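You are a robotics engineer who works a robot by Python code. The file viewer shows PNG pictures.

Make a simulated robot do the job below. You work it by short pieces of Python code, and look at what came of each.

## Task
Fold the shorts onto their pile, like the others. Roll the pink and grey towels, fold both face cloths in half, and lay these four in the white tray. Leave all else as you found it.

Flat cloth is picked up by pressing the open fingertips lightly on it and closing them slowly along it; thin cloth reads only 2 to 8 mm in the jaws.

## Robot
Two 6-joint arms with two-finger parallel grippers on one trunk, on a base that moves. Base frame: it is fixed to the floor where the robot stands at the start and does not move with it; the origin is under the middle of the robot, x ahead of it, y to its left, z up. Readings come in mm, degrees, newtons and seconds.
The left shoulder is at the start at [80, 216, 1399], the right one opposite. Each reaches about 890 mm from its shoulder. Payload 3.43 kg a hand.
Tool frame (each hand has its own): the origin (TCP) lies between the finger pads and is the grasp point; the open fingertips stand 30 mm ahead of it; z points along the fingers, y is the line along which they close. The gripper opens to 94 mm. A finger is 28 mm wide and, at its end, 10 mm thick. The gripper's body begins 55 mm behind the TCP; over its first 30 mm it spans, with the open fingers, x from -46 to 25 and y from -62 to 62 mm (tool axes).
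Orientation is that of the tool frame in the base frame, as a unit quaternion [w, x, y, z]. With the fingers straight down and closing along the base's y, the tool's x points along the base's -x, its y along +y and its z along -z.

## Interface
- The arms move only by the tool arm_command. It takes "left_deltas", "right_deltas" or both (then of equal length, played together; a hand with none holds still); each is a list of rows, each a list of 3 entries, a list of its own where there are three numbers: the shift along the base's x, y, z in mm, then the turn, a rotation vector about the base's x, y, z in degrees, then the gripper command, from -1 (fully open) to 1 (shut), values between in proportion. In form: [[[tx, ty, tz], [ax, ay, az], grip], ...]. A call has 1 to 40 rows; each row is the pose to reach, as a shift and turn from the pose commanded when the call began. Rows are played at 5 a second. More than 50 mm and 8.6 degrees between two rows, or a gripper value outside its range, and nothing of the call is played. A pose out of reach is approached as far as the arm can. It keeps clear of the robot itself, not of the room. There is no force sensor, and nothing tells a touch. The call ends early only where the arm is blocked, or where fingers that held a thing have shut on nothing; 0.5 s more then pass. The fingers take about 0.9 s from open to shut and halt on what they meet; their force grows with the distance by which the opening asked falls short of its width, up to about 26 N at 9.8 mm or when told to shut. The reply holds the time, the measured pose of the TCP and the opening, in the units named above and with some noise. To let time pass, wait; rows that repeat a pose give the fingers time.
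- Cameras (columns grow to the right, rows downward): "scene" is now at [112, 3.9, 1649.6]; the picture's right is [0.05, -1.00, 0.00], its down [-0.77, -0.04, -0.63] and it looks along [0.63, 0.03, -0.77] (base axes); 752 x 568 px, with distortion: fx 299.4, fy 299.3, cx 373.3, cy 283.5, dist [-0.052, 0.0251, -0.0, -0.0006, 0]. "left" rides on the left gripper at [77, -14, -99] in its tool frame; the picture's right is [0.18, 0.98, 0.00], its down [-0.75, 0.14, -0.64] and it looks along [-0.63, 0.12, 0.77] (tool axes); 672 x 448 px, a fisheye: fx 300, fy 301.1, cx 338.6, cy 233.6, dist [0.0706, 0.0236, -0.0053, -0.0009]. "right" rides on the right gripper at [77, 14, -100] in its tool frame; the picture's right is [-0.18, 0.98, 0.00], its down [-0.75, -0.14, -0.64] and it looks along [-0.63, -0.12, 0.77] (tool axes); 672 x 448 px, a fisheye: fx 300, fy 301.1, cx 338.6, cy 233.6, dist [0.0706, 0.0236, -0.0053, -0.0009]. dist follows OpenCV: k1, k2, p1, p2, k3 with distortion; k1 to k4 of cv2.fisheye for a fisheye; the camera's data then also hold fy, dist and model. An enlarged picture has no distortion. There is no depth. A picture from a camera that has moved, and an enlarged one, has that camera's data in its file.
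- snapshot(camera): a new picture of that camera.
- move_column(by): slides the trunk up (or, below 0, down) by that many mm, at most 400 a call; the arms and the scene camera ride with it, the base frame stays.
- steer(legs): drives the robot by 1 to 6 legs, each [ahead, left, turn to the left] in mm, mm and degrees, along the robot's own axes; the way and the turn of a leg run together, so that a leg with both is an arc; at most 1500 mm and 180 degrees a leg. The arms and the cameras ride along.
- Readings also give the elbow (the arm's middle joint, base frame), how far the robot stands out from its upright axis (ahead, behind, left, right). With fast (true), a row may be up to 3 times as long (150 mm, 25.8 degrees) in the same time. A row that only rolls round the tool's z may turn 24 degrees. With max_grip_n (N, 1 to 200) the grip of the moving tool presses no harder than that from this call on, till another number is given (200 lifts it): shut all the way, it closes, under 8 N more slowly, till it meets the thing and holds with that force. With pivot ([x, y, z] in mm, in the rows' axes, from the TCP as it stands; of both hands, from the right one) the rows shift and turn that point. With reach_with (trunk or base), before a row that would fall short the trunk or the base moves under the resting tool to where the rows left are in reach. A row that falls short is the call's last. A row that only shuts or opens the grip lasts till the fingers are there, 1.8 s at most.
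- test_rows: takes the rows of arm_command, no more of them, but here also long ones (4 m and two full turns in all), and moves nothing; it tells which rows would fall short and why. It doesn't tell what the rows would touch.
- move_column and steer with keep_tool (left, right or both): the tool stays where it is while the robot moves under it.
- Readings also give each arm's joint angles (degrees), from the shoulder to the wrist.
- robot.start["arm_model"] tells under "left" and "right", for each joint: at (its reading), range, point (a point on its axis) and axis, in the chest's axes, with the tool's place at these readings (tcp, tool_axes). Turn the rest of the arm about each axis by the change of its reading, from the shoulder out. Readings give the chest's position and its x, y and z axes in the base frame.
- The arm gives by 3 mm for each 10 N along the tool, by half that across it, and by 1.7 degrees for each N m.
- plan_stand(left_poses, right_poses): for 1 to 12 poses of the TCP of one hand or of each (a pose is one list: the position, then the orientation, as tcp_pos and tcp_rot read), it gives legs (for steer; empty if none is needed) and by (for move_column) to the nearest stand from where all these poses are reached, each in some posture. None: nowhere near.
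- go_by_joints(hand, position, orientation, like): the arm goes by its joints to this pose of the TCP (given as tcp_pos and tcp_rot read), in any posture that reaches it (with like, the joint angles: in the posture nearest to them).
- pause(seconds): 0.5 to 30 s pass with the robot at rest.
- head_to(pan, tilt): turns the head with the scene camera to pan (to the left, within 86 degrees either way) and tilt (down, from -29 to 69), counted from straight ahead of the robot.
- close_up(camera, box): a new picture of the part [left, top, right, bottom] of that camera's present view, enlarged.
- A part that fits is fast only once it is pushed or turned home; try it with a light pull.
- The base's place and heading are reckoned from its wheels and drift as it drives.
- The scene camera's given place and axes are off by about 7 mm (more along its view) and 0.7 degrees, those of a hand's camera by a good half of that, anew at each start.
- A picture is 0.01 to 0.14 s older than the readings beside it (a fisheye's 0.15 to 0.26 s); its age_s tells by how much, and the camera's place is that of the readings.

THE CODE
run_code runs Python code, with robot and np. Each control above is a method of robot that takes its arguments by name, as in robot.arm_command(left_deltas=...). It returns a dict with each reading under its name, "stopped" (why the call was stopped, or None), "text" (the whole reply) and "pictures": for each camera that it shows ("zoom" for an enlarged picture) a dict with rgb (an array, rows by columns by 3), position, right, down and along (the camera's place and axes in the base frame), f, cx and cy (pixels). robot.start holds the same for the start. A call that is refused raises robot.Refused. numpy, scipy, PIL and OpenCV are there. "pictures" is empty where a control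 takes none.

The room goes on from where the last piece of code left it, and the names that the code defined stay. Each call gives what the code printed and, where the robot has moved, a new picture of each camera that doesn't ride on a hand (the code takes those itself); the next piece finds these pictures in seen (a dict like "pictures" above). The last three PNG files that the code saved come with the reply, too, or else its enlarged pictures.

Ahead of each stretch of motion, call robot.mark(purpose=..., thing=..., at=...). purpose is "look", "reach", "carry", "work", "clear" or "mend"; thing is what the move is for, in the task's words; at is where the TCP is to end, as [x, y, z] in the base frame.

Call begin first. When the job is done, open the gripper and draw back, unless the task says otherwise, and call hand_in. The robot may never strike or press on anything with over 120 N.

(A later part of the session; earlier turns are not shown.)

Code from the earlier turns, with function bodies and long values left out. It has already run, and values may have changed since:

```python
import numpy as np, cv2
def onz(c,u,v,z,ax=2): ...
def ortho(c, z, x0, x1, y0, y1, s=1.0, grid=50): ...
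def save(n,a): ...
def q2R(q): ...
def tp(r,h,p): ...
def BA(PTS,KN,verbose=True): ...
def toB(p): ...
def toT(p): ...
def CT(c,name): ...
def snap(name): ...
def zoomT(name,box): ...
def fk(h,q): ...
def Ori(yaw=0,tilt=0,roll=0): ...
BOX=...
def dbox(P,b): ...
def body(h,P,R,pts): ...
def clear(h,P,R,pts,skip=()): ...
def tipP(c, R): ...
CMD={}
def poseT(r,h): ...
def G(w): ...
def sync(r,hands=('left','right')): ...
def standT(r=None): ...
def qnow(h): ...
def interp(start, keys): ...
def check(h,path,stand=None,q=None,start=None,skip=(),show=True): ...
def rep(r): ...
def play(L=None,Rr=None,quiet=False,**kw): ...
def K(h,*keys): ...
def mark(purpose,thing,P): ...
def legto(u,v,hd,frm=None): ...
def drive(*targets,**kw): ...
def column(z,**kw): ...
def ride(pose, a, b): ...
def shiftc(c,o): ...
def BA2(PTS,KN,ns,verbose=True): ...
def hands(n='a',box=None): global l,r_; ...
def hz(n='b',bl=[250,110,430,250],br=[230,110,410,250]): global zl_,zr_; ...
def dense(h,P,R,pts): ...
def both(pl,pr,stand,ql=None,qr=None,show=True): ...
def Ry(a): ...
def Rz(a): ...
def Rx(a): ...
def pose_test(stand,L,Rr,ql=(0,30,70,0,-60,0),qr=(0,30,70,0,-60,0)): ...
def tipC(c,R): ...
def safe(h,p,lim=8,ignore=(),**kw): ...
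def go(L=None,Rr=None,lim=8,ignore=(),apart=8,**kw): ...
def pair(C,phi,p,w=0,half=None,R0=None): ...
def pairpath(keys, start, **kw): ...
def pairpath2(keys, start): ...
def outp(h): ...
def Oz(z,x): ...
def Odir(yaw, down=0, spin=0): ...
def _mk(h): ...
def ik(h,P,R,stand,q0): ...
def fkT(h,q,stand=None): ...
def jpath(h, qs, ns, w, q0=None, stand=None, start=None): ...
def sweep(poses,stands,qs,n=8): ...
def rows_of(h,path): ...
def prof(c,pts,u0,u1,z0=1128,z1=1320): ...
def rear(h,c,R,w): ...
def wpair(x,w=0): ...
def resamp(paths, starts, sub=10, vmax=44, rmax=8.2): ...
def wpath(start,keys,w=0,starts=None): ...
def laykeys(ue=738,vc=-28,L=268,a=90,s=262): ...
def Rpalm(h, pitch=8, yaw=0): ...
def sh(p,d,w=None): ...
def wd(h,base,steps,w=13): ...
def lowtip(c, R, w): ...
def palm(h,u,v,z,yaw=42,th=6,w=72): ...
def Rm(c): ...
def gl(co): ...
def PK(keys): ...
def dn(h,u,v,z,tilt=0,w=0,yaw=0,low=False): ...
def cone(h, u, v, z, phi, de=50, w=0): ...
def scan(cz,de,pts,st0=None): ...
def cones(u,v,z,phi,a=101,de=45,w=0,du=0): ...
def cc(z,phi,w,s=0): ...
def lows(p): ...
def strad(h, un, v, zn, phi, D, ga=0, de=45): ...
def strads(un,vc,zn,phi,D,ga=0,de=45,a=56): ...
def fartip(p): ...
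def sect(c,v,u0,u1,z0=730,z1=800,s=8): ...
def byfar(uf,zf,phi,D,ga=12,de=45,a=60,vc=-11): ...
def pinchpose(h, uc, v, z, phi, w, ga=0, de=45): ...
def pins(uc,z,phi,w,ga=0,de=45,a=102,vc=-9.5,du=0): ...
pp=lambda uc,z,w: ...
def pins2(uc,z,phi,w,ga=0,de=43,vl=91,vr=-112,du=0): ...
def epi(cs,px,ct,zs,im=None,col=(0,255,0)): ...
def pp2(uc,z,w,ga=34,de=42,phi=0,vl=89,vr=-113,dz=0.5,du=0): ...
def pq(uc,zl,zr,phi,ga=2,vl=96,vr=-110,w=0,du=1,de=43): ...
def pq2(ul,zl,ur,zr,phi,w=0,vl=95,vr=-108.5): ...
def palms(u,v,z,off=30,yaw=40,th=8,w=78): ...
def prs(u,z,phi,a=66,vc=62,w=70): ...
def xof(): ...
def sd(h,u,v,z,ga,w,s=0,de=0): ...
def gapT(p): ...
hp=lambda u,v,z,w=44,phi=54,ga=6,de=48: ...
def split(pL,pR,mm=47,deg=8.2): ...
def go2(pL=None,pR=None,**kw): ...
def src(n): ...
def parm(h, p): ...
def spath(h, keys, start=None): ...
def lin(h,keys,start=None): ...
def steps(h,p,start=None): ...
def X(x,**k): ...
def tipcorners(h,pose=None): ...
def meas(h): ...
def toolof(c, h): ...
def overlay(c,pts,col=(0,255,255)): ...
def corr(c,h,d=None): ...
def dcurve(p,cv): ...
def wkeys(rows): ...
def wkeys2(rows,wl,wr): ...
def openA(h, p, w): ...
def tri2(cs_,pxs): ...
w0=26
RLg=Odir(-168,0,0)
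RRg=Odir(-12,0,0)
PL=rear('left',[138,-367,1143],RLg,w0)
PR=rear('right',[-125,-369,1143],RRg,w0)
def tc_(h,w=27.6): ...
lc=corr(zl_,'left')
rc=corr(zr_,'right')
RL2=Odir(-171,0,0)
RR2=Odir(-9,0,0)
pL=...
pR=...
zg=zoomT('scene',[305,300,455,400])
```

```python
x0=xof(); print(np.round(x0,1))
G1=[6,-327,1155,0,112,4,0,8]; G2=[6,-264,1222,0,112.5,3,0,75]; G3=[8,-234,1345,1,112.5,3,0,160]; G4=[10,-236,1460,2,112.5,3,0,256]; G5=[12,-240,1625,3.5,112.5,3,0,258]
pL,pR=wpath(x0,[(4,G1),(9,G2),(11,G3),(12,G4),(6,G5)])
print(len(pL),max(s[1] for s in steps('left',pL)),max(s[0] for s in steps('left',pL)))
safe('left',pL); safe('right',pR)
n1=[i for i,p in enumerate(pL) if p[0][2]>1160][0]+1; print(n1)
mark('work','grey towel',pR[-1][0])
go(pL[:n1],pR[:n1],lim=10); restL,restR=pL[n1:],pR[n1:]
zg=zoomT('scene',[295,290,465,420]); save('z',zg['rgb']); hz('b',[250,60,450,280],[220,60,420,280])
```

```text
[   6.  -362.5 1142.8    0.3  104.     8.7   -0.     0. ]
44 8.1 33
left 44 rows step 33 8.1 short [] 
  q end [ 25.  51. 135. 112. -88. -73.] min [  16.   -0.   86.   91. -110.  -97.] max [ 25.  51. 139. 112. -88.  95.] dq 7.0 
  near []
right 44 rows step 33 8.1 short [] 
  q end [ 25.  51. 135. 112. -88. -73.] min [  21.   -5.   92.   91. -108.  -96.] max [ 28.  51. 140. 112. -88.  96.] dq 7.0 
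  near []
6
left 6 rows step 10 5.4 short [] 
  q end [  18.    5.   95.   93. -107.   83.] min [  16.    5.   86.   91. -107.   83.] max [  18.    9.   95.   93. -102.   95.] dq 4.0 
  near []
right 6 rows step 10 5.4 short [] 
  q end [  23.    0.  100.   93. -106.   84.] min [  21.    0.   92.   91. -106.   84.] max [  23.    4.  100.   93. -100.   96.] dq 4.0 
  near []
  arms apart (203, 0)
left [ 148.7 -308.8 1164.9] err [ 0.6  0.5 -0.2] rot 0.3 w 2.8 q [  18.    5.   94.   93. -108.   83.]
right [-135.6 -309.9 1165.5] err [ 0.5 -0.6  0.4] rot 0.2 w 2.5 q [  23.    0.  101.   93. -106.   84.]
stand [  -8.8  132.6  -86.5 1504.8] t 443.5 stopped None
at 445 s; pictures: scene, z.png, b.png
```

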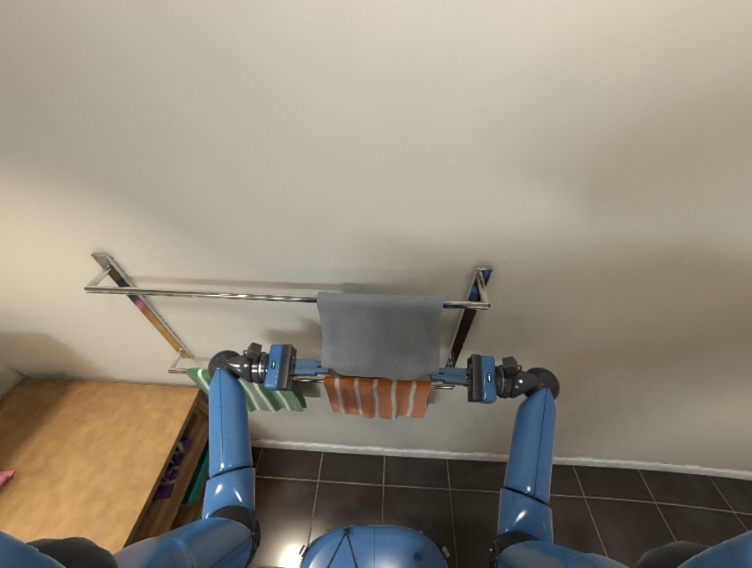

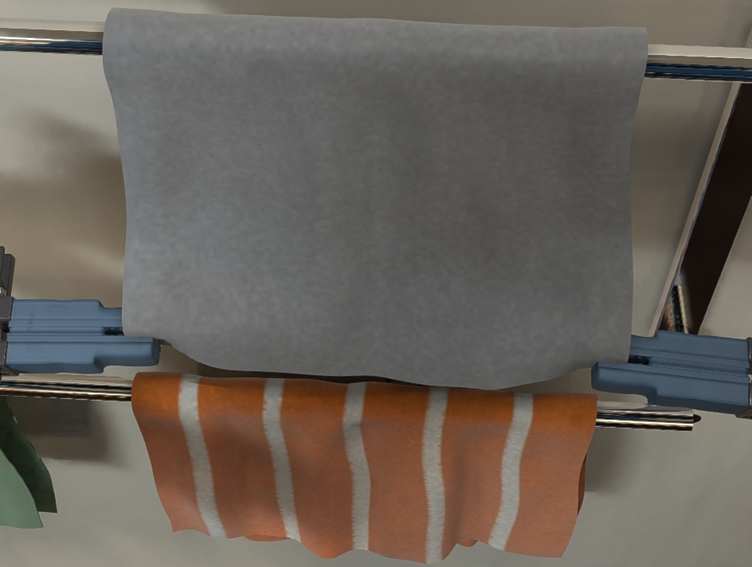

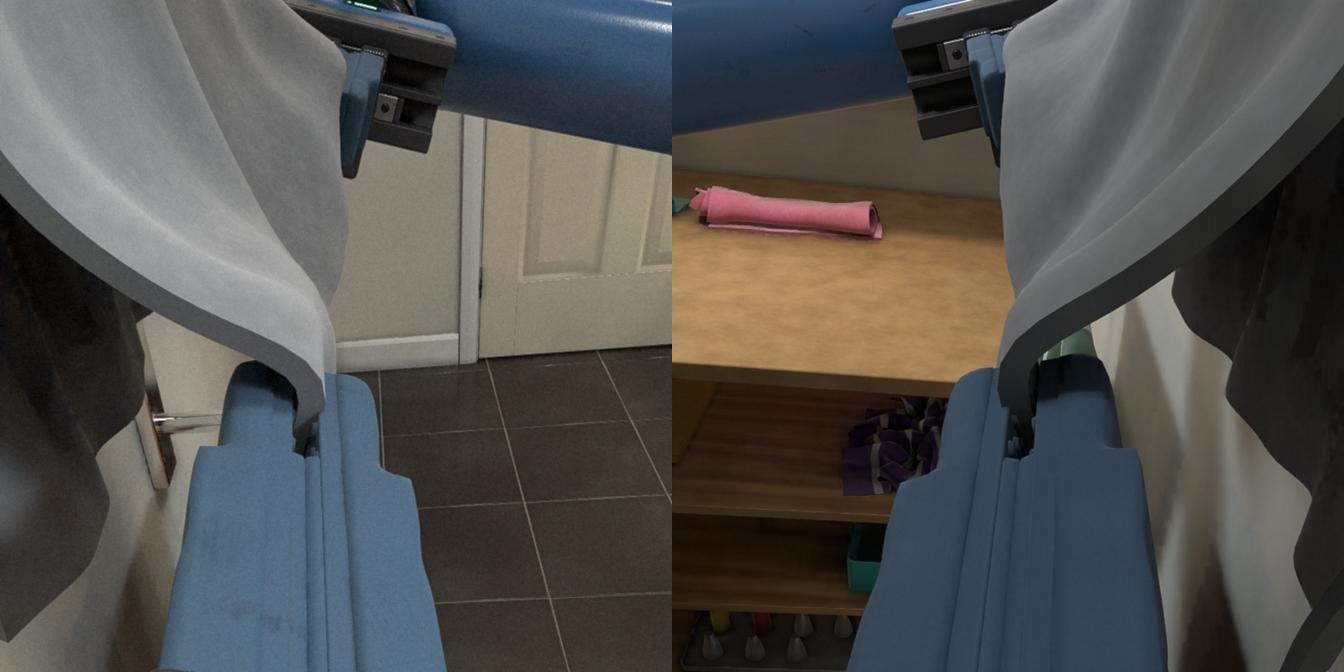

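```python
x0=xof(); print(np.round(x0,1))
A_=116.3
G15=[6,-292,1183,0,A_,3,0,40]; G2=[6,-262,1225,0,A_,3,0,78]; G3=[8,-234,1345,1,A_,3,0,160]; G4=[10,-236,1460,2,A_,3,0,256]; G5=[12,-240,1625,3.5,A_,3,0,258]
pL,pR=wpath(x0,[(3,G15),(5,G2),(11,G3),(12,G4),(6,G5)])
n1=[i for i,p in enumerate(pL) if p[0][2]>1340][0]+1; print(len(pL),n1)
go(pL[:n1],pR[:n1],lim=10); restL,restR=pL[n1:],pR[n1:]
zg=zoomT('scene',[280,240,480,400]); save('z',zg['rgb']); hz('b',[230,60,450,280],[220,60,440,280])
```

```text
[   6.  -311.2 1165.1    0.   112.2    3.6   -0.    17.1]
39 19
left 19 rows step 12 7.5 short [] 
  q end [  24.    4.  130.  107. -107.  -21.] min [  18.    0.   96.   94. -110.  -21.] max [  24.    5.  130.  107. -107.   77.] dq 6.0 
  near []
right 19 rows step 12 7.5 short [] 
  q end [  28.    1.  134.  107. -106.  -20.] min [  24.   -5.  102.   94. -109.  -20.] max [  28.    1.  134.  107. -106.   78.] dq 6.0 
  near []
  arms apart (218, 0)
left [ 155.3 -230.  1342.3] err [ 1.2 -0.   0.3] rot 0.2 w 2.5 q [  24.    5.  130.  107. -107.  -21.]
right [-137.4 -235.7 1341.5] err [ 0.9 -0.8 -0.5] rot 0.2 w 2.5 q [  28.    1.  134.  107. -106.  -21.]
stand [  -8.7  132.3  -86.5 1504.8] t 449.7 stopped None
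at 450 s; pictures: scene, z.png, b.png
```

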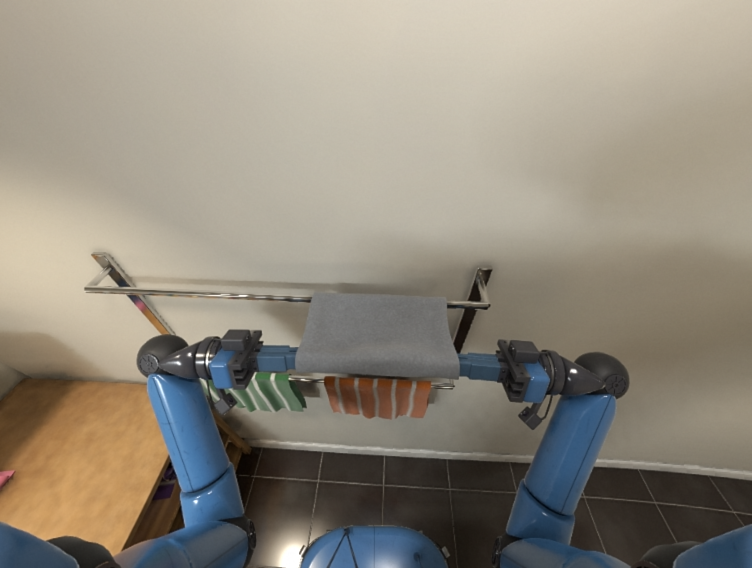

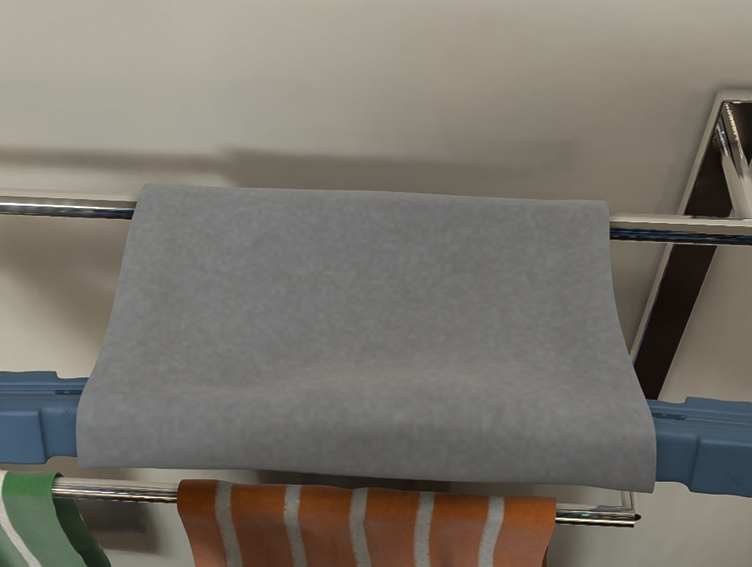

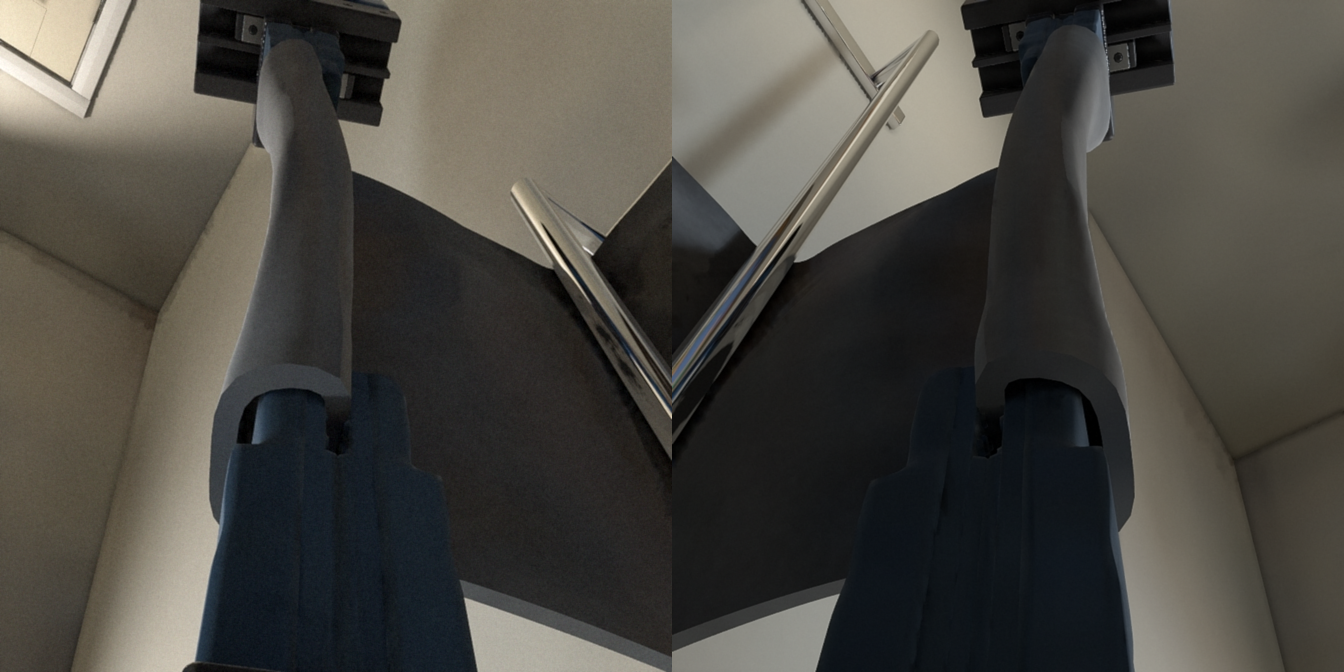

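```python
go(restL,restR,lim=10)
zg=zoomT('scene',[200,130,560,430]); save('z',zg['rgb']); hands('a'); hz('b',[230,60,450,280],[220,60,440,280])
```

```text
left 20 rows step 33 8.1 short [] 
  q end [ 25.  51. 135. 112. -88. -73.] min [  24.    5.  131.  108. -106.  -97.] max [ 25.  51. 138. 113. -88. -27.] dq 7.0 
  near []
right 20 rows step 33 8.1 short [] 
  q end [ 26.  51. 134. 113. -88. -73.] min [  26.    2.  134.  107. -105.  -96.] max [ 28.  51. 140. 113. -88. -26.] dq 7.0 
  near []
  arms apart (223, 19)
left [ 160.  -229.8 1624.5] err [ 2.1 -0.3 -0.5] rot 0.1 w 2.5 q [ 26.  51. 134. 113. -88. -73.]
right [-132.9 -248.5 1624.4] err [ 1.2 -1.1 -0.6] rot 0.1 w 2.5 q [ 26.  51. 134. 113. -88. -73.]
stand [  -8.7  131.9  -86.5 1504.8] t 455.0 stopped None
at 458 s; pictures: scene, z.png, a.png, b.png
```

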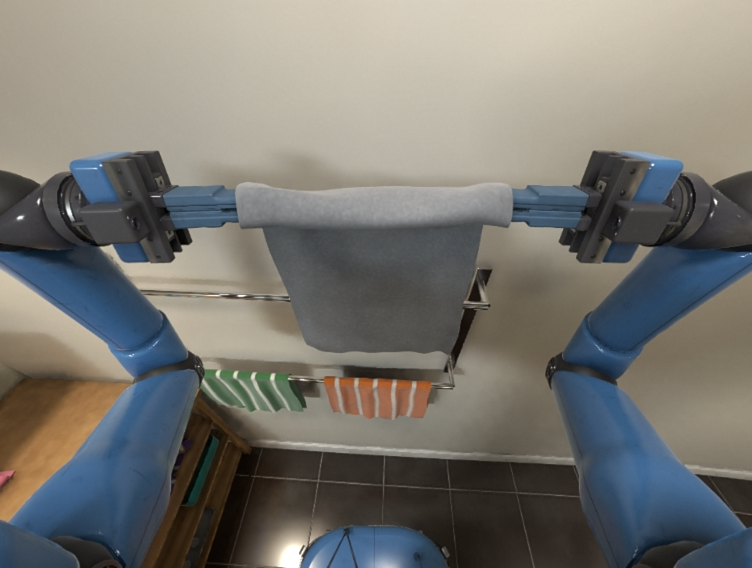

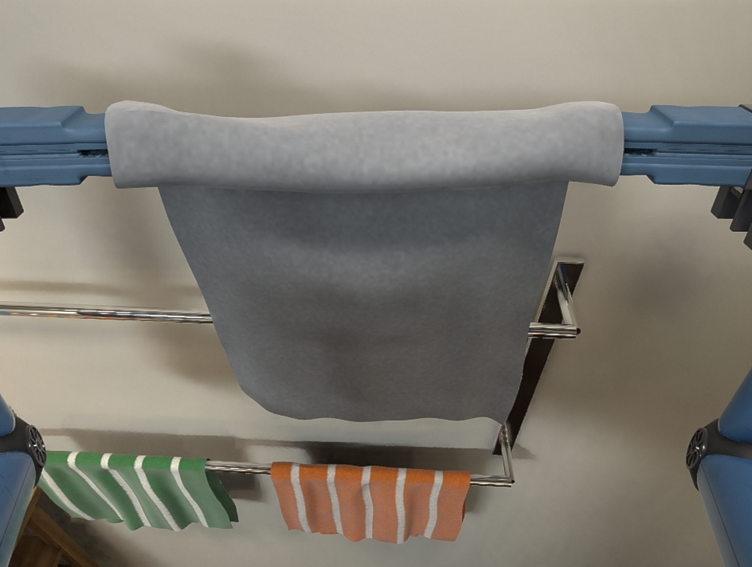

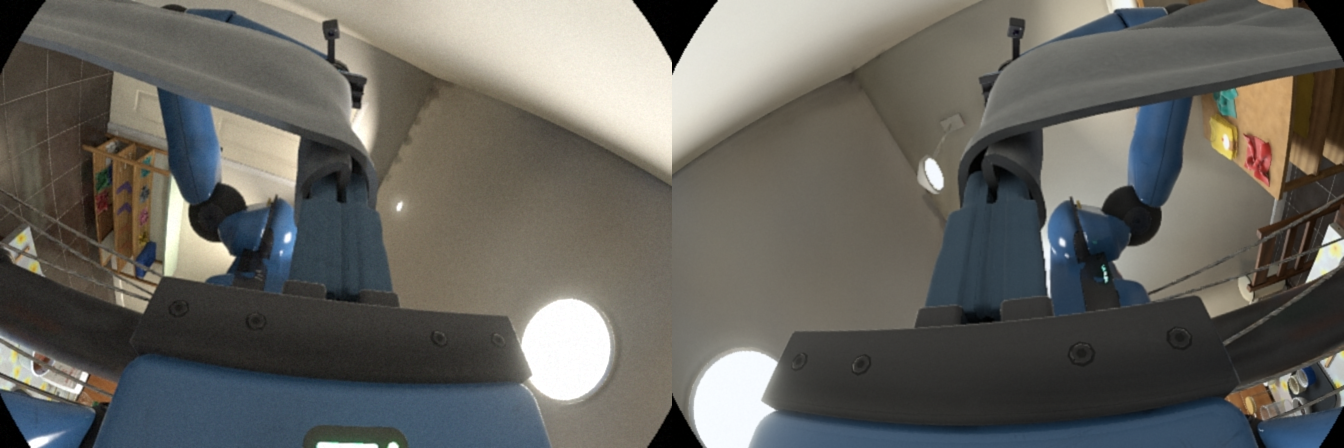

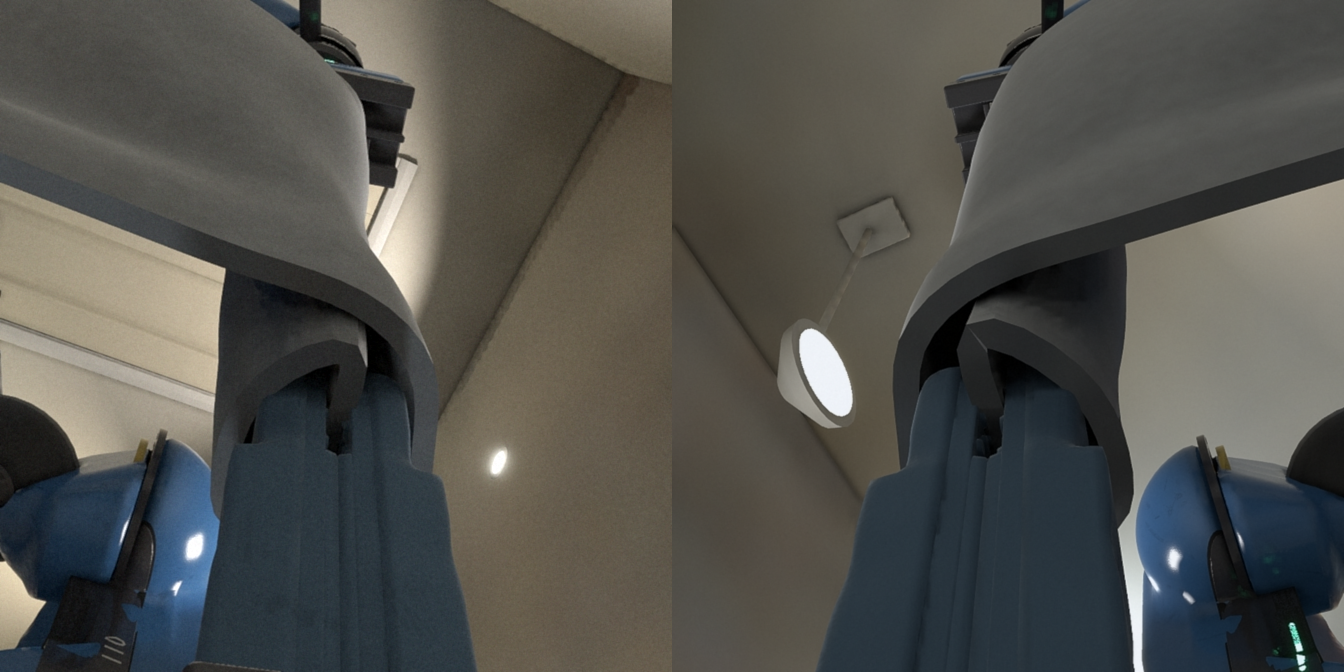

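```python
for px in [(245,395),(300,419),(380,420),(470,418),(505,424),(160,190),(568,183)]: print(px,[onz(zg,*px,v,1).round().tolist() for v in (-245,-260)])
print(onz(zg,106,145,1630).round(1),onz(zg,622,145,1630).round(1))
st=standT()
for G6 in ([12,-222,1440,3.5,A_,3,0,256],[12,-225,1400,3.5,A_,3,0,256]):
    L,Rr=wpair(G6); q=pose_test(st,L,Rr,qnow('left'),qnow('right'))
    sweep({'left':L,'right':Rr},[st,(48,150,-48,1505),(130,110,-3,1505),(170,30,0,1505),(170,30,0,1161)],{'left':q[0],'right':q[1]},n=12)
```

```text
(245, 395) [[119.0, -245.0, 1376.0], [125.0, -260.0, 1353.0]]
(300, 419) [[75.0, -245.0, 1342.0], [79.0, -260.0, 1317.0]]
(380, 420) [[4.0, -245.0, 1348.0], [4.0, -260.0, 1323.0]]
(470, 418) [[-73.0, -245.0, 1360.0], [-77.0, -260.0, 1335.0]]
(505, 424) [[-103.0, -245.0, 1353.0], [-110.0, -260.0, 1329.0]]
(160, 190) [[136.0, -245.0, 1584.0], [144.0, -260.0, 1573.0]]
(568, 183) [[-92.0, -245.0, 1600.0], [-97.0, -260.0, 1589.0]]
[ 141.8 -217.5 1630. ] [-107.1 -233.8 1630. ]
  left [  27.   15.  141.  112. -100.  -98.] 0.0 [(89, 'cam', 'rail1'), (157, 'cam', 'wall')]
  right [  27.   15.  140.  113. -100.  -98.] 0.0 [(72, 'cam', 'rail1'), (125, 'cam', 'wall')]
  arms apart (223, 0)
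 sweep [((32, np.float64(1.0)), ('right', 'fore', 'rail1')), ((50, np.float64(0.36)), ('right', 'cam', 'rail1')), ((74, np.float64(1.0)), ('right', 'fore', 'wall')), ((81, np.float64(0.55)), ('right', 'cam', 'wall'))]
 sweep [((24, np.float64(0.27)), ('right', 'fore', 'rail1')), ((67, np.float64(0.18)), ('right', 'fore', 'wall')), ((289, np.float64(1.0)), ('left', 'upper', 'chair')), ((365, np.float64(0.0)), ('left', 'cam', 'rail1'))]
 sweep [((28, np.float64(1.0)), ('right', 'fore', 'rail1')), ((92, np.float64(1.0)), ('right', 'fore', 'wall')), ((289, np.float64(0.0)), ('left', 'upper', 'chair')), ((373, np.float64(0.0)), ('left', 'upper', 'dining'))]
 sweep [((0, np.float64(0.36)), ('right', 'fore', 'rail1')), ((16, np.float64(1.0)), ('right', 'fore', 'rail2')), ((53, np.float64(0.55)), ('right', 'upper', 'rail2')), ((92, np.float64(0.0)), ('right', 'fore', 'wall'))]
  left [  27.    9.  138.  110. -103. -107.] 0.0 [(72, 'cam', 'rail1'), (154, 'cam', 'wall')]
  right [  27.    9.  138.  111. -103. -107.] 0.0 [(50, 'cam', 'rail1'), (122, 'cam', 'wall')]
  arms apart (223, 0)
 sweep [((10, np.float64(0.36)), ('right', 'cam', 'rail1')), ((72, np.float64(0.0)), ('left', 'cam', 'rail1')), ((72, np.float64(1.0)), ('right', 'fore', 'wall')), ((78, np.float64(0.55)), ('right', 'cam', 'wall'))]
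 sweep [((10, np.float64(0.27)), ('right', 'fore', 'rail1')), ((14, np.float64(0.0)), ('right', 'cam', 'rail1')), ((65, np.float64(0.18)), ('right', 'fore', 'wall')), ((292, np.float64(1.0)), ('left', 'upper', 'chair'))]
 sweep [((22, np.float64(1.0)), ('right', 'fore', 'rail1')), ((92, np.float64(1.0)), ('right', 'fore', 'wall')), ((292, np.float64(0.0)), ('left', 'upper', 'chair')), ((366, np.float64(0.0)), ('left', 'upper', 'dining'))]
 sweep [((0, np.float64(0.18)), ('right', 'fore', 'rail1')), ((11, np.float64(1.0)), ('right', 'fore', 'rail2')), ((72, np.float64(0.45)), ('right', 'upper', 'rail2')), ((92, np.float64(0.0)), ('right', 'fore', 'wall'))]
at 458 s; pictures: none, as the robot has not moved
```

```python
st=standT()
for G6 in (xof()[:7]+[258],[12,-230,1530,3.5,A_,3,0,256]):
    L,Rr=wpair(G6); q=pose_test(st,L,Rr,qnow('left'),qnow('right'))
    sweep({'left':L,'right':Rr},[st,(48,150,-48,1505),(150,110,-3,1505),(200,80,0,1505),(200,80,0,1161)],{'left':q[0],'right':q[1]},n=12)
```

```text
left [ 25.  51. 135. 112. -88. -73.] 0.0 [(112, 'upper', 'rail1'), (139, 'cam', 'wall')]
  right [ 26.  51. 134. 113. -88. -73.] 0.0 [(106, 'cam', 'wall'), (120, 'upper', 'rail1')]
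  arms apart (223, 0)
 sweep [((-34, np.float64(1.0)), ('right', 'upper', 'rail1')), ((58, np.float64(1.0)), ('right', 'upper', 'wall')), ((64, np.float64(0.55)), ('right', 'cam', 'wall')), ((112, np.float64(0.0)), ('left', 'upper', 'rail1'))]
 sweep [((-39, np.float64(0.18)), ('right', 'upper', 'rail1')), ((53, np.float64(0.18)), ('right', 'upper', 'wall')), ((365, np.float64(1.0)), ('left', 'upper', 'chair')), ((422, np.float64(0.0)), ('left', 'cam', 'rail1'))]
 sweep [((43, np.float64(1.0)), ('right', 'upper', 'rail1')), ((135, np.float64(1.0)), ('right', 'upper', 'wall')), ((365, np.float64(0.0)), ('left', 'upper', 'chair')), ((442, np.float64(1.0)), ('left', 'upper', 'shelf'))]
 sweep [((30, np.float64(1.0)), ('right', 'upper', 'rail2')), ((43, np.float64(0.0)), ('right', 'upper', 'rail1')), ((49, np.float64(0.73)), ('right', 'fore', 'rail1')), ((135, np.float64(0.0)), ('right', 'upper', 'wall'))]
  left [ 26.  33. 140. 113. -93. -82.] 0.0 [(149, 'cam', 'wall'), (155, 'cam', 'rail1')]
  right [ 27.  33. 140. 114. -93. -83.] 0.0 [(117, 'cam', 'wall'), (147, 'cam', 'rail1')]
  arms apart (223, 0)
 sweep [((22, np.float64(1.0)), ('right', 'fore', 'rail1')), ((68, np.float64(1.0)), ('right', 'fore', 'wall')), ((73, np.float64(0.64)), ('right', 'cam', 'wall')), ((147, np.float64(0.0)), ('right', 'cam', 'rail1'))]
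 sweep [((13, np.float64(0.27)), ('right', 'fore', 'rail1')), ((62, np.float64(0.18)), ('right', 'fore', 'wall')), ((305, np.float64(1.0)), ('left', 'upper', 'chair')), ((383, np.float64(0.0)), ('left', 'cam', 'rail1'))]
 sweep [((71, np.float64(1.0)), ('right', 'fore', 'rail1')), ((141, np.float64(1.0)), ('right', 'fore', 'wall')), ((305, np.float64(0.0)), ('left', 'upper', 'chair')), ((426, np.float64(0.0)), ('left', 'upper', 'dining'))]
 sweep [((49, np.float64(0.64)), ('right', 'fore', 'rail1')), ((59, np.float64(1.0)), ('right', 'fore', 'rail2')), ((62, np.float64(0.73)), ('right', 'upper', 'rail2')), ((141, np.float64(0.0)), ('right', 'fore', 'wall'))]
at 458 s; pictures: none, as the robot has not moved
```

```python
st=standT()
for G6 in ([45,-218,1450,3.5,A_,4,0,256],[60,-218,1450,3.5,A_,5,0,256]):
    L,Rr=wpair(G6); q=pose_test(st,L,Rr,qnow('left'),qnow('right'))
    sweep({'left':L,'right':Rr},[st,(50,158,-48,1505),(150,110,-3,1505),(200,60,0,1505),(200,60,0,1161)],{'left':q[0],'right':q[1]},n=12)
```

```text
left [  33.   18.  139.  117. -101.  -96.] 0.0 [(101, 'cam', 'rail1'), (164, 'cam', 'wall')]
  right [ 22.  15. 144. 107. -96. -95.] 0.0 [(77, 'cam', 'rail1'), (132, 'cam', 'wall')]
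  arms apart (223, 0)
 sweep [((62, np.float64(0.91)), ('right', 'fore', 'rail1')), ((63, np.float64(0.45)), ('right', 'cam', 'rail1')), ((101, np.float64(0.0)), ('left', 'cam', 'rail1')), ((103, np.float64(0.45)), ('right', 'cam', 'wall'))]
 sweep [((54, np.float64(0.27)), ('right', 'fore', 'rail1')), ((103, np.float64(0.18)), ('right', 'fore', 'wall')), ((279, np.float64(1.0)), ('left', 'upper', 'chair')), ((374, np.float64(1.0)), ('left', 'upper', 'dining'))]
 sweep [((84, np.float64(1.0)), ('right', 'fore', 'rail1')), ((155, np.float64(1.0)), ('right', 'fore', 'wall')), ((279, np.float64(0.0)), ('left', 'upper', 'chair')), ((374, np.float64(0.0)), ('left', 'upper', 'dining'))]
 sweep [((63, np.float64(0.36)), ('right', 'fore', 'rail1')), ((72, np.float64(1.0)), ('right', 'fore', 'rail2')), ((95, np.float64(0.55)), ('right', 'upper', 'rail2')), ((109, np.float64(1.0)), ('left', 'upper', 'dining'))]
  left [  36.   19.  138.  119. -102.  -97.] 0.0 [(103, 'cam', 'rail1'), (167, 'cam', 'wall')]
  right [ 19.  14. 146. 103. -95. -95.] 0.0 [(79, 'cam', 'rail1'), (134, 'cam', 'wall')]
  arms apart (222, 0)
 sweep [((65, np.float64(0.45)), ('right', 'cam', 'rail1')), ((71, np.float64(0.91)), ('right', 'fore', 'rail1')), ((103, np.float64(0.0)), ('left', 'cam', 'rail1')), ((109, np.float64(0.45)), ('right', 'cam', 'wall'))]
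 sweep [((65, np.float64(0.18)), ('right', 'fore', 'rail1')), ((117, np.float64(0.18)), ('right', 'fore', 'wall')), ((275, np.float64(1.0)), ('left', 'upper', 'chair')), ((374, np.float64(1.0)), ('left', 'upper', 'dining'))]
 sweep [((96, np.float64(1.0)), ('right', 'fore', 'rail1')), ((171, np.float64(1.0)), ('right', 'fore', 'wall')), ((275, np.float64(0.0)), ('left', 'upper', 'chair')), ((374, np.float64(0.0)), ('left', 'upper', 'dining'))]
 sweep [((79, np.float64(0.36)), ('right', 'fore', 'rail1')), ((84, np.float64(1.0)), ('right', 'fore', 'rail2')), ((103, np.float64(0.55)), ('right', 'upper', 'rail2')), ((103, np.float64(1.0)), ('left', 'upper', 'dining'))]
at 458 s; pictures: none, as the robot has not moved
```

```python
G6=[40,-220,1445,3.5,A_,4,0,256]
pL,pR=wpath(xof()[:7]+[258],[(6,G6)])
mark('carry','grey towel',[990,-120,780])
go(pL,pR,lim=10)
drive((50,158,-48),(150,110,-3),(205,58,0))
print(standT())
```

```text
left 6 rows step 31 0.4 short [] 
  q end [  32.   17.  139.  116. -101.  -97.] min [  27.   17.  137.  113. -101.  -97.] max [ 32.  45. 140. 116. -89. -76.] dq 6.0 
  near []
right 6 rows step 31 0.4 short [] 
  q end [ 23.  15. 144. 107. -97. -97.] min [ 23.  15. 137. 107. -97. -97.] max [ 26.  45. 144. 112. -89. -75.] dq 6.0 
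  near []
  arms apart (223, 5)
left [ 187.7 -207.7 1444.7] err [ 1.9  1.3 -0.3] rot 0.3 w 2.5 q [  32.   17.  139.  116. -101.  -97.]
right [-104.6 -226.1 1444.6] err [ 1.5  0.7 -0.4] rot 0.2 w 2.5 q [ 22.  14. 143. 107. -97. -97.]
stand [  -8.5  133.4  -86.5 1504.9] t 460.0 stopped None
left [ 559.5  215.7 1443.7] err [0. 0. 0.] rot 0.0 w 2.5 q [  32.   17.  139.  116. -101.  -97.]
right [ 551.7  -77.3 1443.4] err [0. 0. 0.] rot 0.0 w 2.5 q [ 22.  15. 143. 107. -97. -97.]
stand [ 202.2   50.8   -1.8 1504.8] t 465.8 stopped None
(np.float64(202.22207792939867), np.float64(50.84054679009864), -1.7999999999999998, np.float64(1504.7999999999997))
at 466 s; pictures: scene
```

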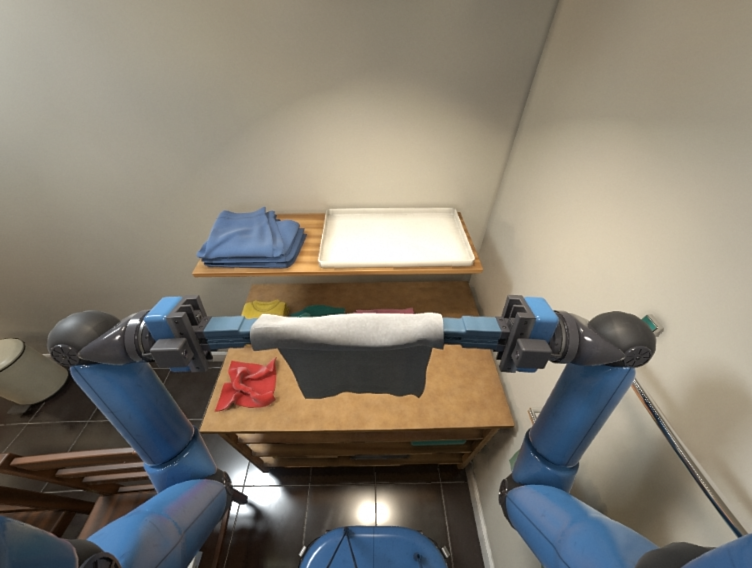

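```python
def corner_zoom(c,px,h=18):
    return zoomT('scene',[px[0]-h*752/568,px[1]-h,px[0]+h*752/568,px[1]+h])
cs=snap('scene')
ims=[]
for px,zz in (((199,431),740),((514,425),740),((193,273),1116),((483,266),1116)):
    print(px,onz(cs,*px,zz).round(1))
za=zoomT('scene',[170,190,540,460]); save('z',za['rgb'])
save('o',ortho(za,740,600,1000,-480,680,1.0,50))
```

```text
(199, 431) [660.9 619.7 740. ]
(514, 425) [ 653.6 -425.2  740. ]
(193, 273) [1021.   615.7 1116. ]
(483, 266) [1030.3 -323.2 1116. ]
at 470 s; pictures: z.png, o.png
```

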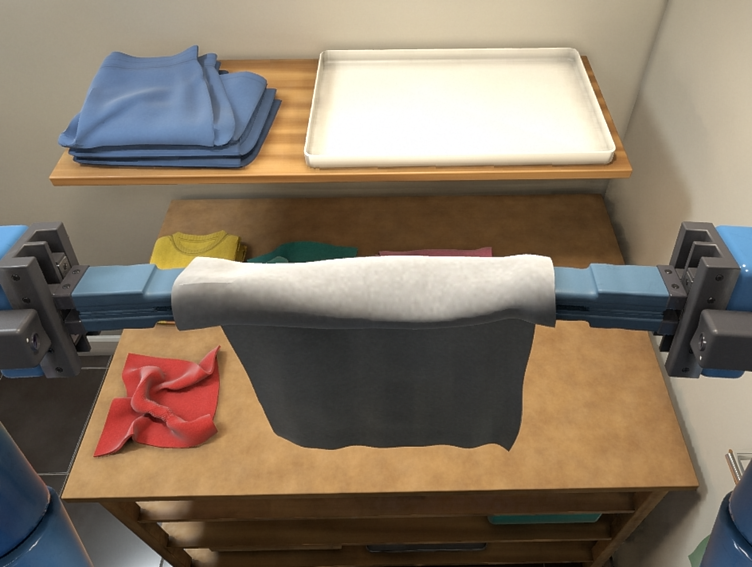

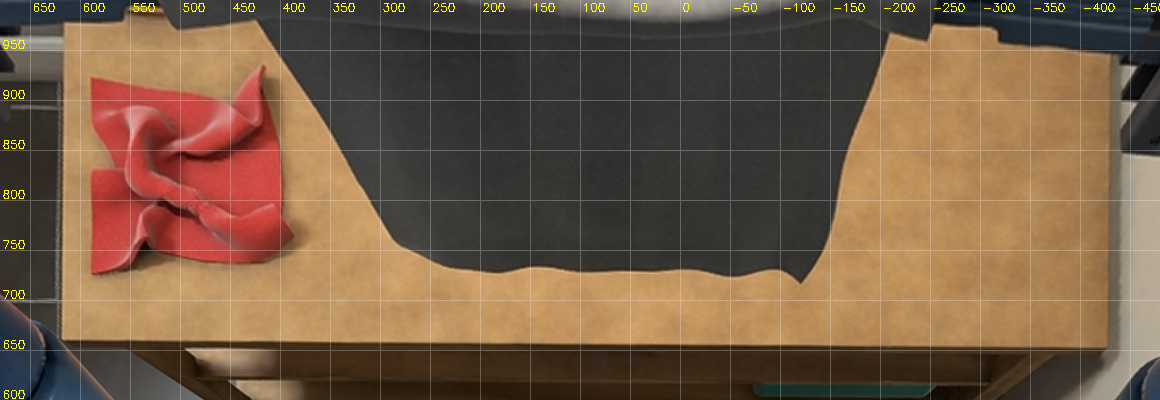

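```python
BOX['rail1']=([-215,-465,1305],[640,-364,1332])
column(1161)
x0=xof(); x0[7]%=360; print(np.round(x0,1))
G7=[575,72,968,x0[3],A_,4,0,254]
pL,pR=wpath(x0,[(4,G7)])
st=standT(); q=pose_test(st,pL[-1],pR[-1],qnow('left'),qnow('right'))
sweep({'left':pL[-1],'right':pR[-1]},[st,(388,28,0,1161)],{'left':q[0],'right':q[1]},n=12)
```

```text
left [ 555.1  218.9 1101. ] err [0. 0. 0.] rot 0.0 w 2.5 q [  32.   17.  139.  116. -101.  -97.]
right [ 547.2  -73.8 1101.4] err [0. 0. 0.] rot 0.0 w 2.5 q [ 22.  15. 144. 107. -97. -97.]
stand [ 197.7   54.2   -1.8 1161.3] t 474.9 stopped None
[ 553.2   72.5 1101.2   88.5  116.5    3.8    0.   255.9]
  left [  31.    2.  126.  107. -110. -123.] 0.0 [(149, 'fore', 'dining'), (160, 'fore', 'chair')]
  right [  21.   -1.  130.  101. -103. -124.] 0.0 [(31, 'fore', 'rail2'), (136, 'fore', 'wall')]
  arms apart (223, 0)
 sweep [((24, np.float64(0.45)), ('right', 'fore', 'rail2')), ((85, np.float64(1.0)), ('left', 'fore', 'table')), ((90, np.float64(1.0)), ('right', 'fore', 'table')), ((126, np.float64(0.64)), ('right', 'fore', 'wall'))]
at 475 s; pictures: scene
```

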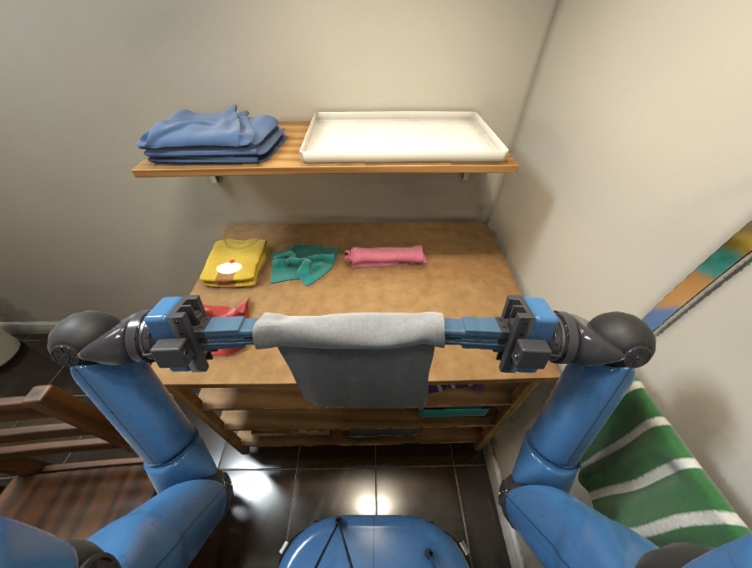

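```python
G7=[575,78,968,x0[3],A_,4,0,254]
pL,pR=wpath(x0,[(4,G7)])
go(pL,pR,lim=10)
drive((390,40,0))
x0=xof(); x0[7]%=360; print(np.round(x0,1))
z=zoomT('scene',[230,220,520,440]); save('z',z['rgb']); hands('a')
```

```text
left 4 rows step 34 0.5 short [] 
  q end [  31.    3.  125.  108. -111. -123.] min [  31.    3.  125.  108. -111. -123.] max [  32.   13.  136.  115. -104. -104.] dq 6.0 
  near []
right 4 rows step 34 0.9 short [] 
  q end [  19.   -1.  130.  100. -102. -124.] min [  19.   -1.  130.  100. -102. -124.] max [  21.   10.  141.  106.  -99. -104.] dq 7.0 
  near [((37, 3), ('fore', 'rail2'))]
  arms apart (223, 3)
left [576.8 223.7 968.5] err [ 0.  -0.5  0.5] rot 0.3 w 2.5 q [  31.    3.  125.  108. -111. -122.]
right [569.3 -67.9 966.9] err [ 0.3  0.2 -1.1] rot 0.4 w 2.5 q [  20.   -2.  130.  100. -102. -124.]
stand [ 197.9   54.3   -1.8 1161.3] t 477.5 stopped None
left [760.3 222.9 967.8] err [0. 0. 0.] rot 0.0 w 2.5 q [  31.    3.  125.  108. -111. -122.]
right [762.  -68.7 967.1] err [0. 0. 0.] rot 0.0 w 2.5 q [  20.   -2.  130.  100. -102. -124.]
stand [ 387.    41.4    0.  1161.3] t 480.3 stopped None
[763.1  77.1 967.5  90.3 115.9   3.8  -0.1 253.8]
at 480 s; pictures: scene, z.png, a.png
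```

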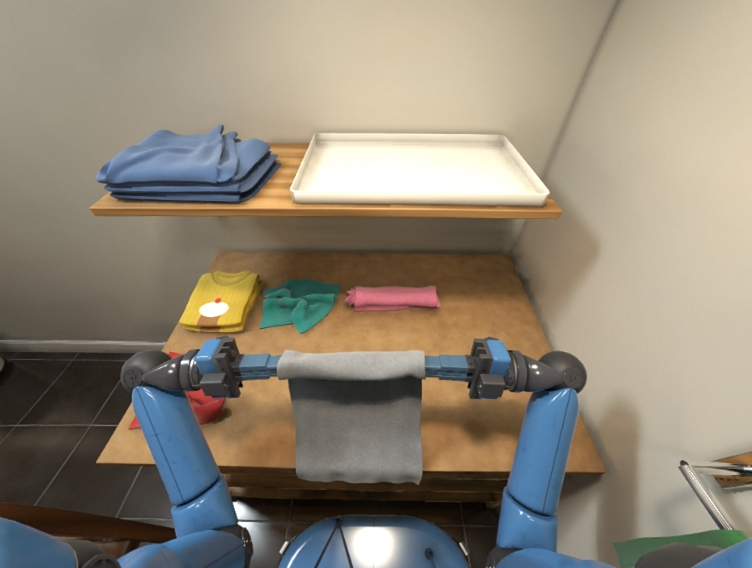

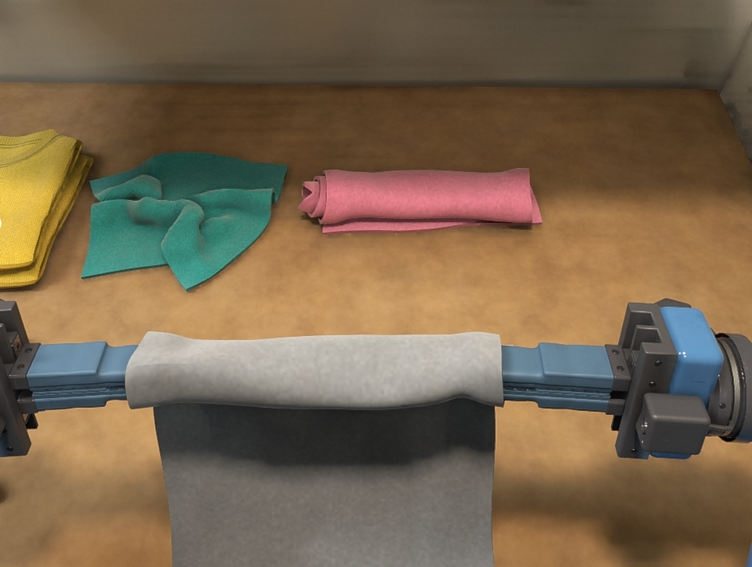

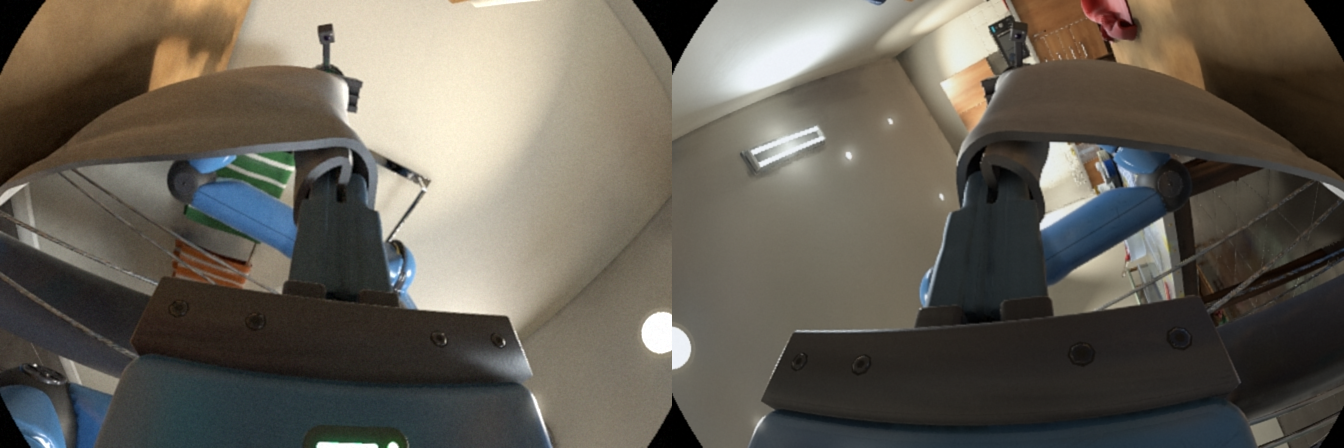

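```python
x0=xof(); x0[7]%=360
keys=[(2,[805,52,935,90,A_,4,3,253]),(3,[875,45,862,90,A_,4,10,252]),(3,[925,45,800,90,A_,4,17,251]),(2,[942,45,777,90,A_+0.3,4,20,250])]
pL,pR=wpath(x0,keys)
print(len(pL),[lows(p).min() for p in pL])
go(pL,pR,lim=0)
robot.head_to(pan=0,tilt=56)
z=zoomT('scene',[270,255,480,435]); save('z',z['rgb']); hz('b',[220,60,460,300],[220,60,460,300])
save('o',ortho(z,744,620,1080,-160,260,1.8,50))
```

```text
10 [np.float64(898.7), np.float64(883.4), np.float64(864.2), np.float64(842.1), np.float64(821.4), np.float64(802.6), np.float64(785.0), np.float64(771.0), np.float64(760.6), np.float64(753.0)]
left 10 rows step 35 2.5 short [] 
  q end [  15.   20.   81.   72. -104. -153.] min [  15.    3.   81.   72. -109. -153.] max [  27.   20.  122.  103. -104. -126.] dq 6.0 
  near [((3, 9), ('body', 'table'))]
right 10 rows step 35 2.5 short [] 
  q end [  14.   20.   82.   72. -103. -153.] min [  14.    1.   82.   72. -107. -153.] max [  21.   20.  125.   99. -103. -126.] dq 6.0 
  near [((3, 9), ('body', 'table'))]
  arms apart (221, 7)
left [940.1 189.1 787.2] err [ 0.1 -0.7 -0.1] rot 0.3 w 2.5 q [  15.   20.   81.   72. -104. -153.]
right [940.  -98.6 786.4] err [ 0.   1.1 -0.9] rot 0.4 w 2.5 q [  14.   20.   82.   72. -104. -153.]
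stand [ 386.7   41.5    0.  1161.3] t 482.6 stopped None
at 484 s; pictures: scene, z.png, b.png, o.png
```

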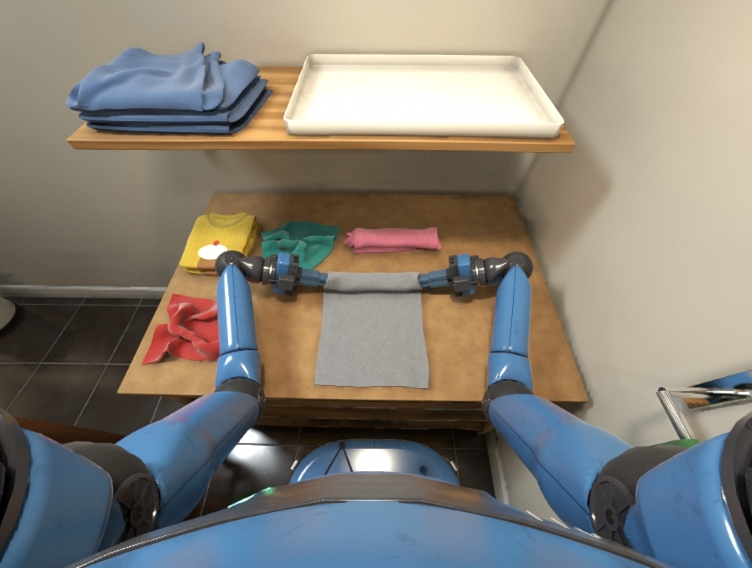

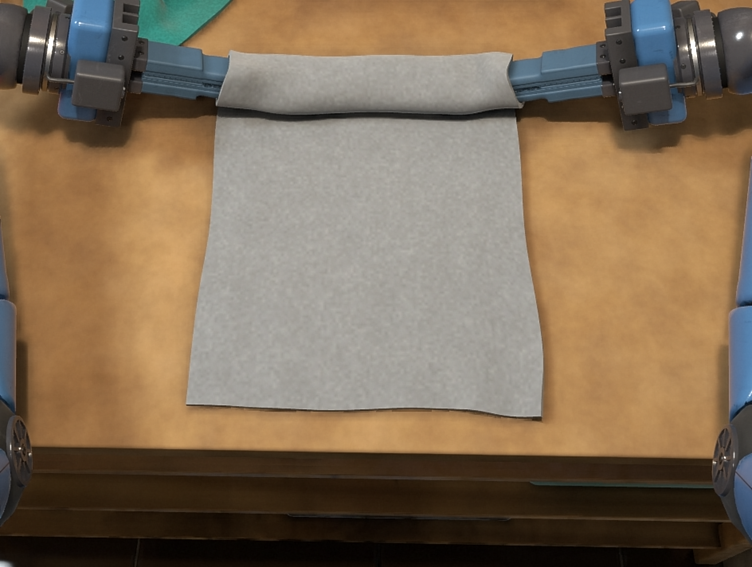

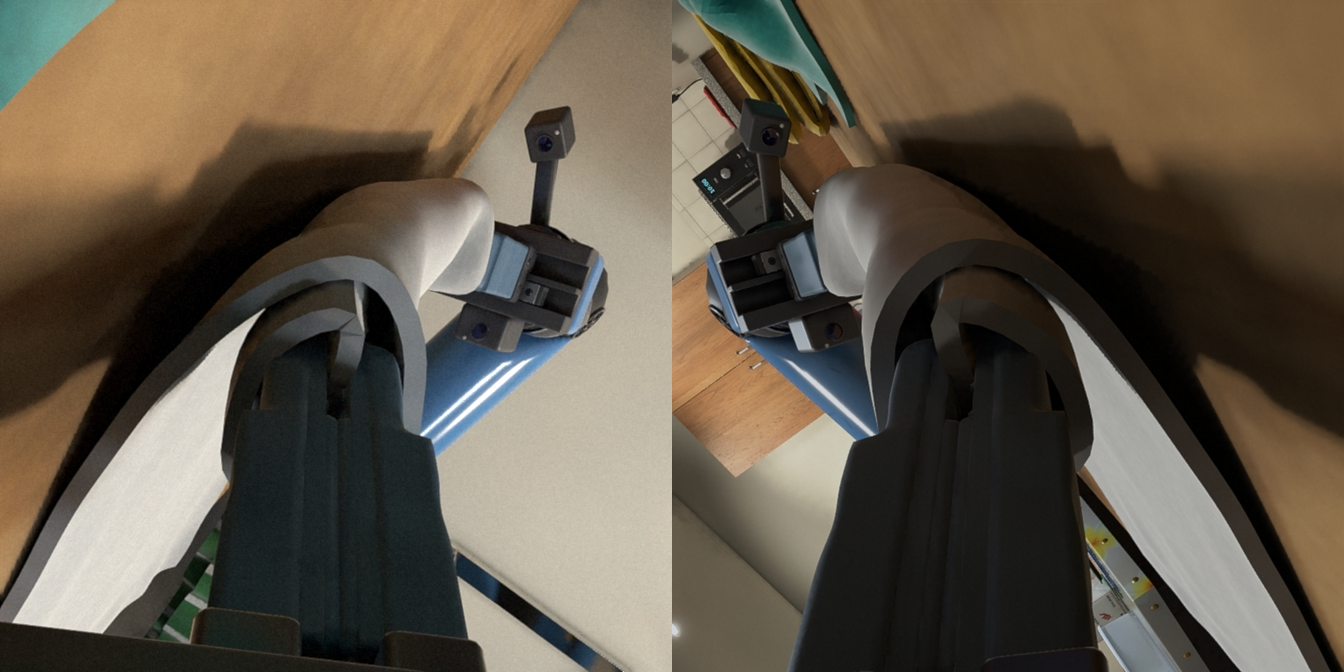

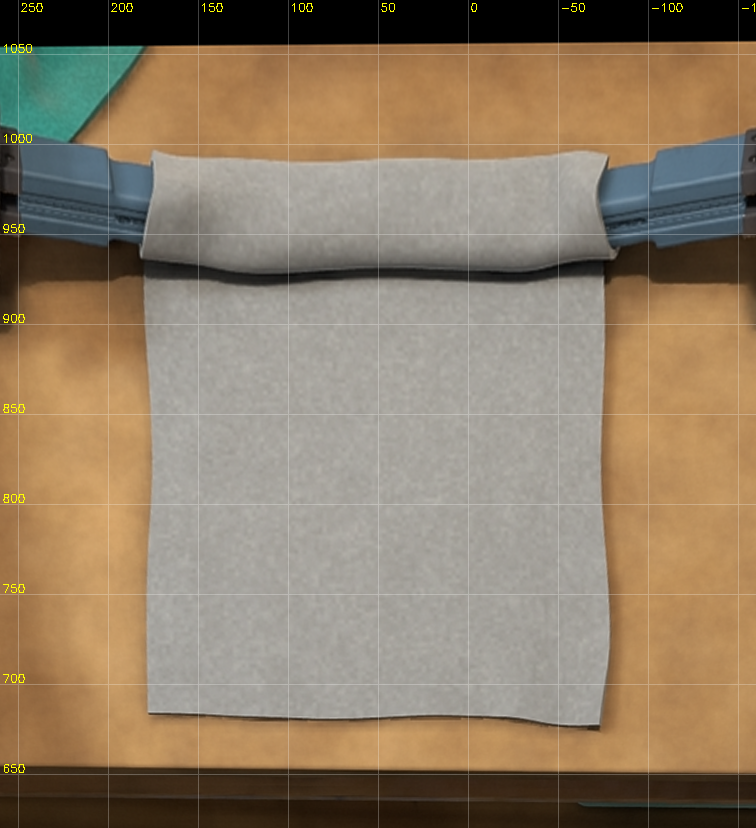

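```python
xl=parm('left',CMD['left']); xr=parm('right',CMD['right']); print(xl.round(1),xr.round(1))
xl2=X(xl,dz=-6,du=1,de=21); xr2=X(xr,dz=-6,du=1,de=21)
pL=lin('left',[(2,xl2)]); pR=lin('right',[(1,X(xr,dz=-4,du=1)),(1,X(xr2,w=9.5)),(1,X(xr2,w=9.5))])
pR+=lin('right',[(2,X(xr2,w=9.5,dv=-12,dz=2)),(2,X(xr2,w=9.5,dv=-34,dz=8))],start=pR[-1])
mark('work','grey towel',pR[-1][0])
go(pL,pR,lim=-8)
z=zoomT('scene',[300,240,450,330]); save('z',z['rgb']); hz('b',[220,60,460,300],[220,60,460,300])
save('c',np.vstack([sect(zr_,v,890,1000,730,800,7) for v in (-78,-86)]))
```

```text
[942.  161.6 777.    4.    0.  250.   20. ] [942.  -71.6 777.    4.    0.  250.   20. ]
left 2 rows step 3 0.5 short [] 
  q end [  15.   20.   81.   71. -104. -154.] min [  15.   20.   81.   71. -104. -154.] max [  15.   20.   81.   71. -104. -154.] dq 1.0 
  near [((-1, 1), ('body', 'table'))]
right 7 rows step 11 1.0 short [] 
  q end [  18.   21.   80.   71. -107. -154.] min [  14.   20.   80.   71. -107. -154.] max [  18.   21.   81.   72. -103. -153.] dq 1.0 
  near [((-1, 0), ('body', 'table'))]
  arms apart (221, 0)
left [939.4 189.9 781.6] err [-1.6  0.4 -0.2] rot 0.2 w 2.5 q [  15.   20.   81.   71. -104. -154.]
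right [ 940.2 -133.7  790.1] err [-0.9 -0.2  0.3] rot 0.2 w 9.3 q [  18.   21.   80.   71. -107. -154.]
stand [ 386.5   41.5    0.  1161.3] t 486.3 stopped None
at 486 s; pictures: scene, z.png, b.png, c.png
```

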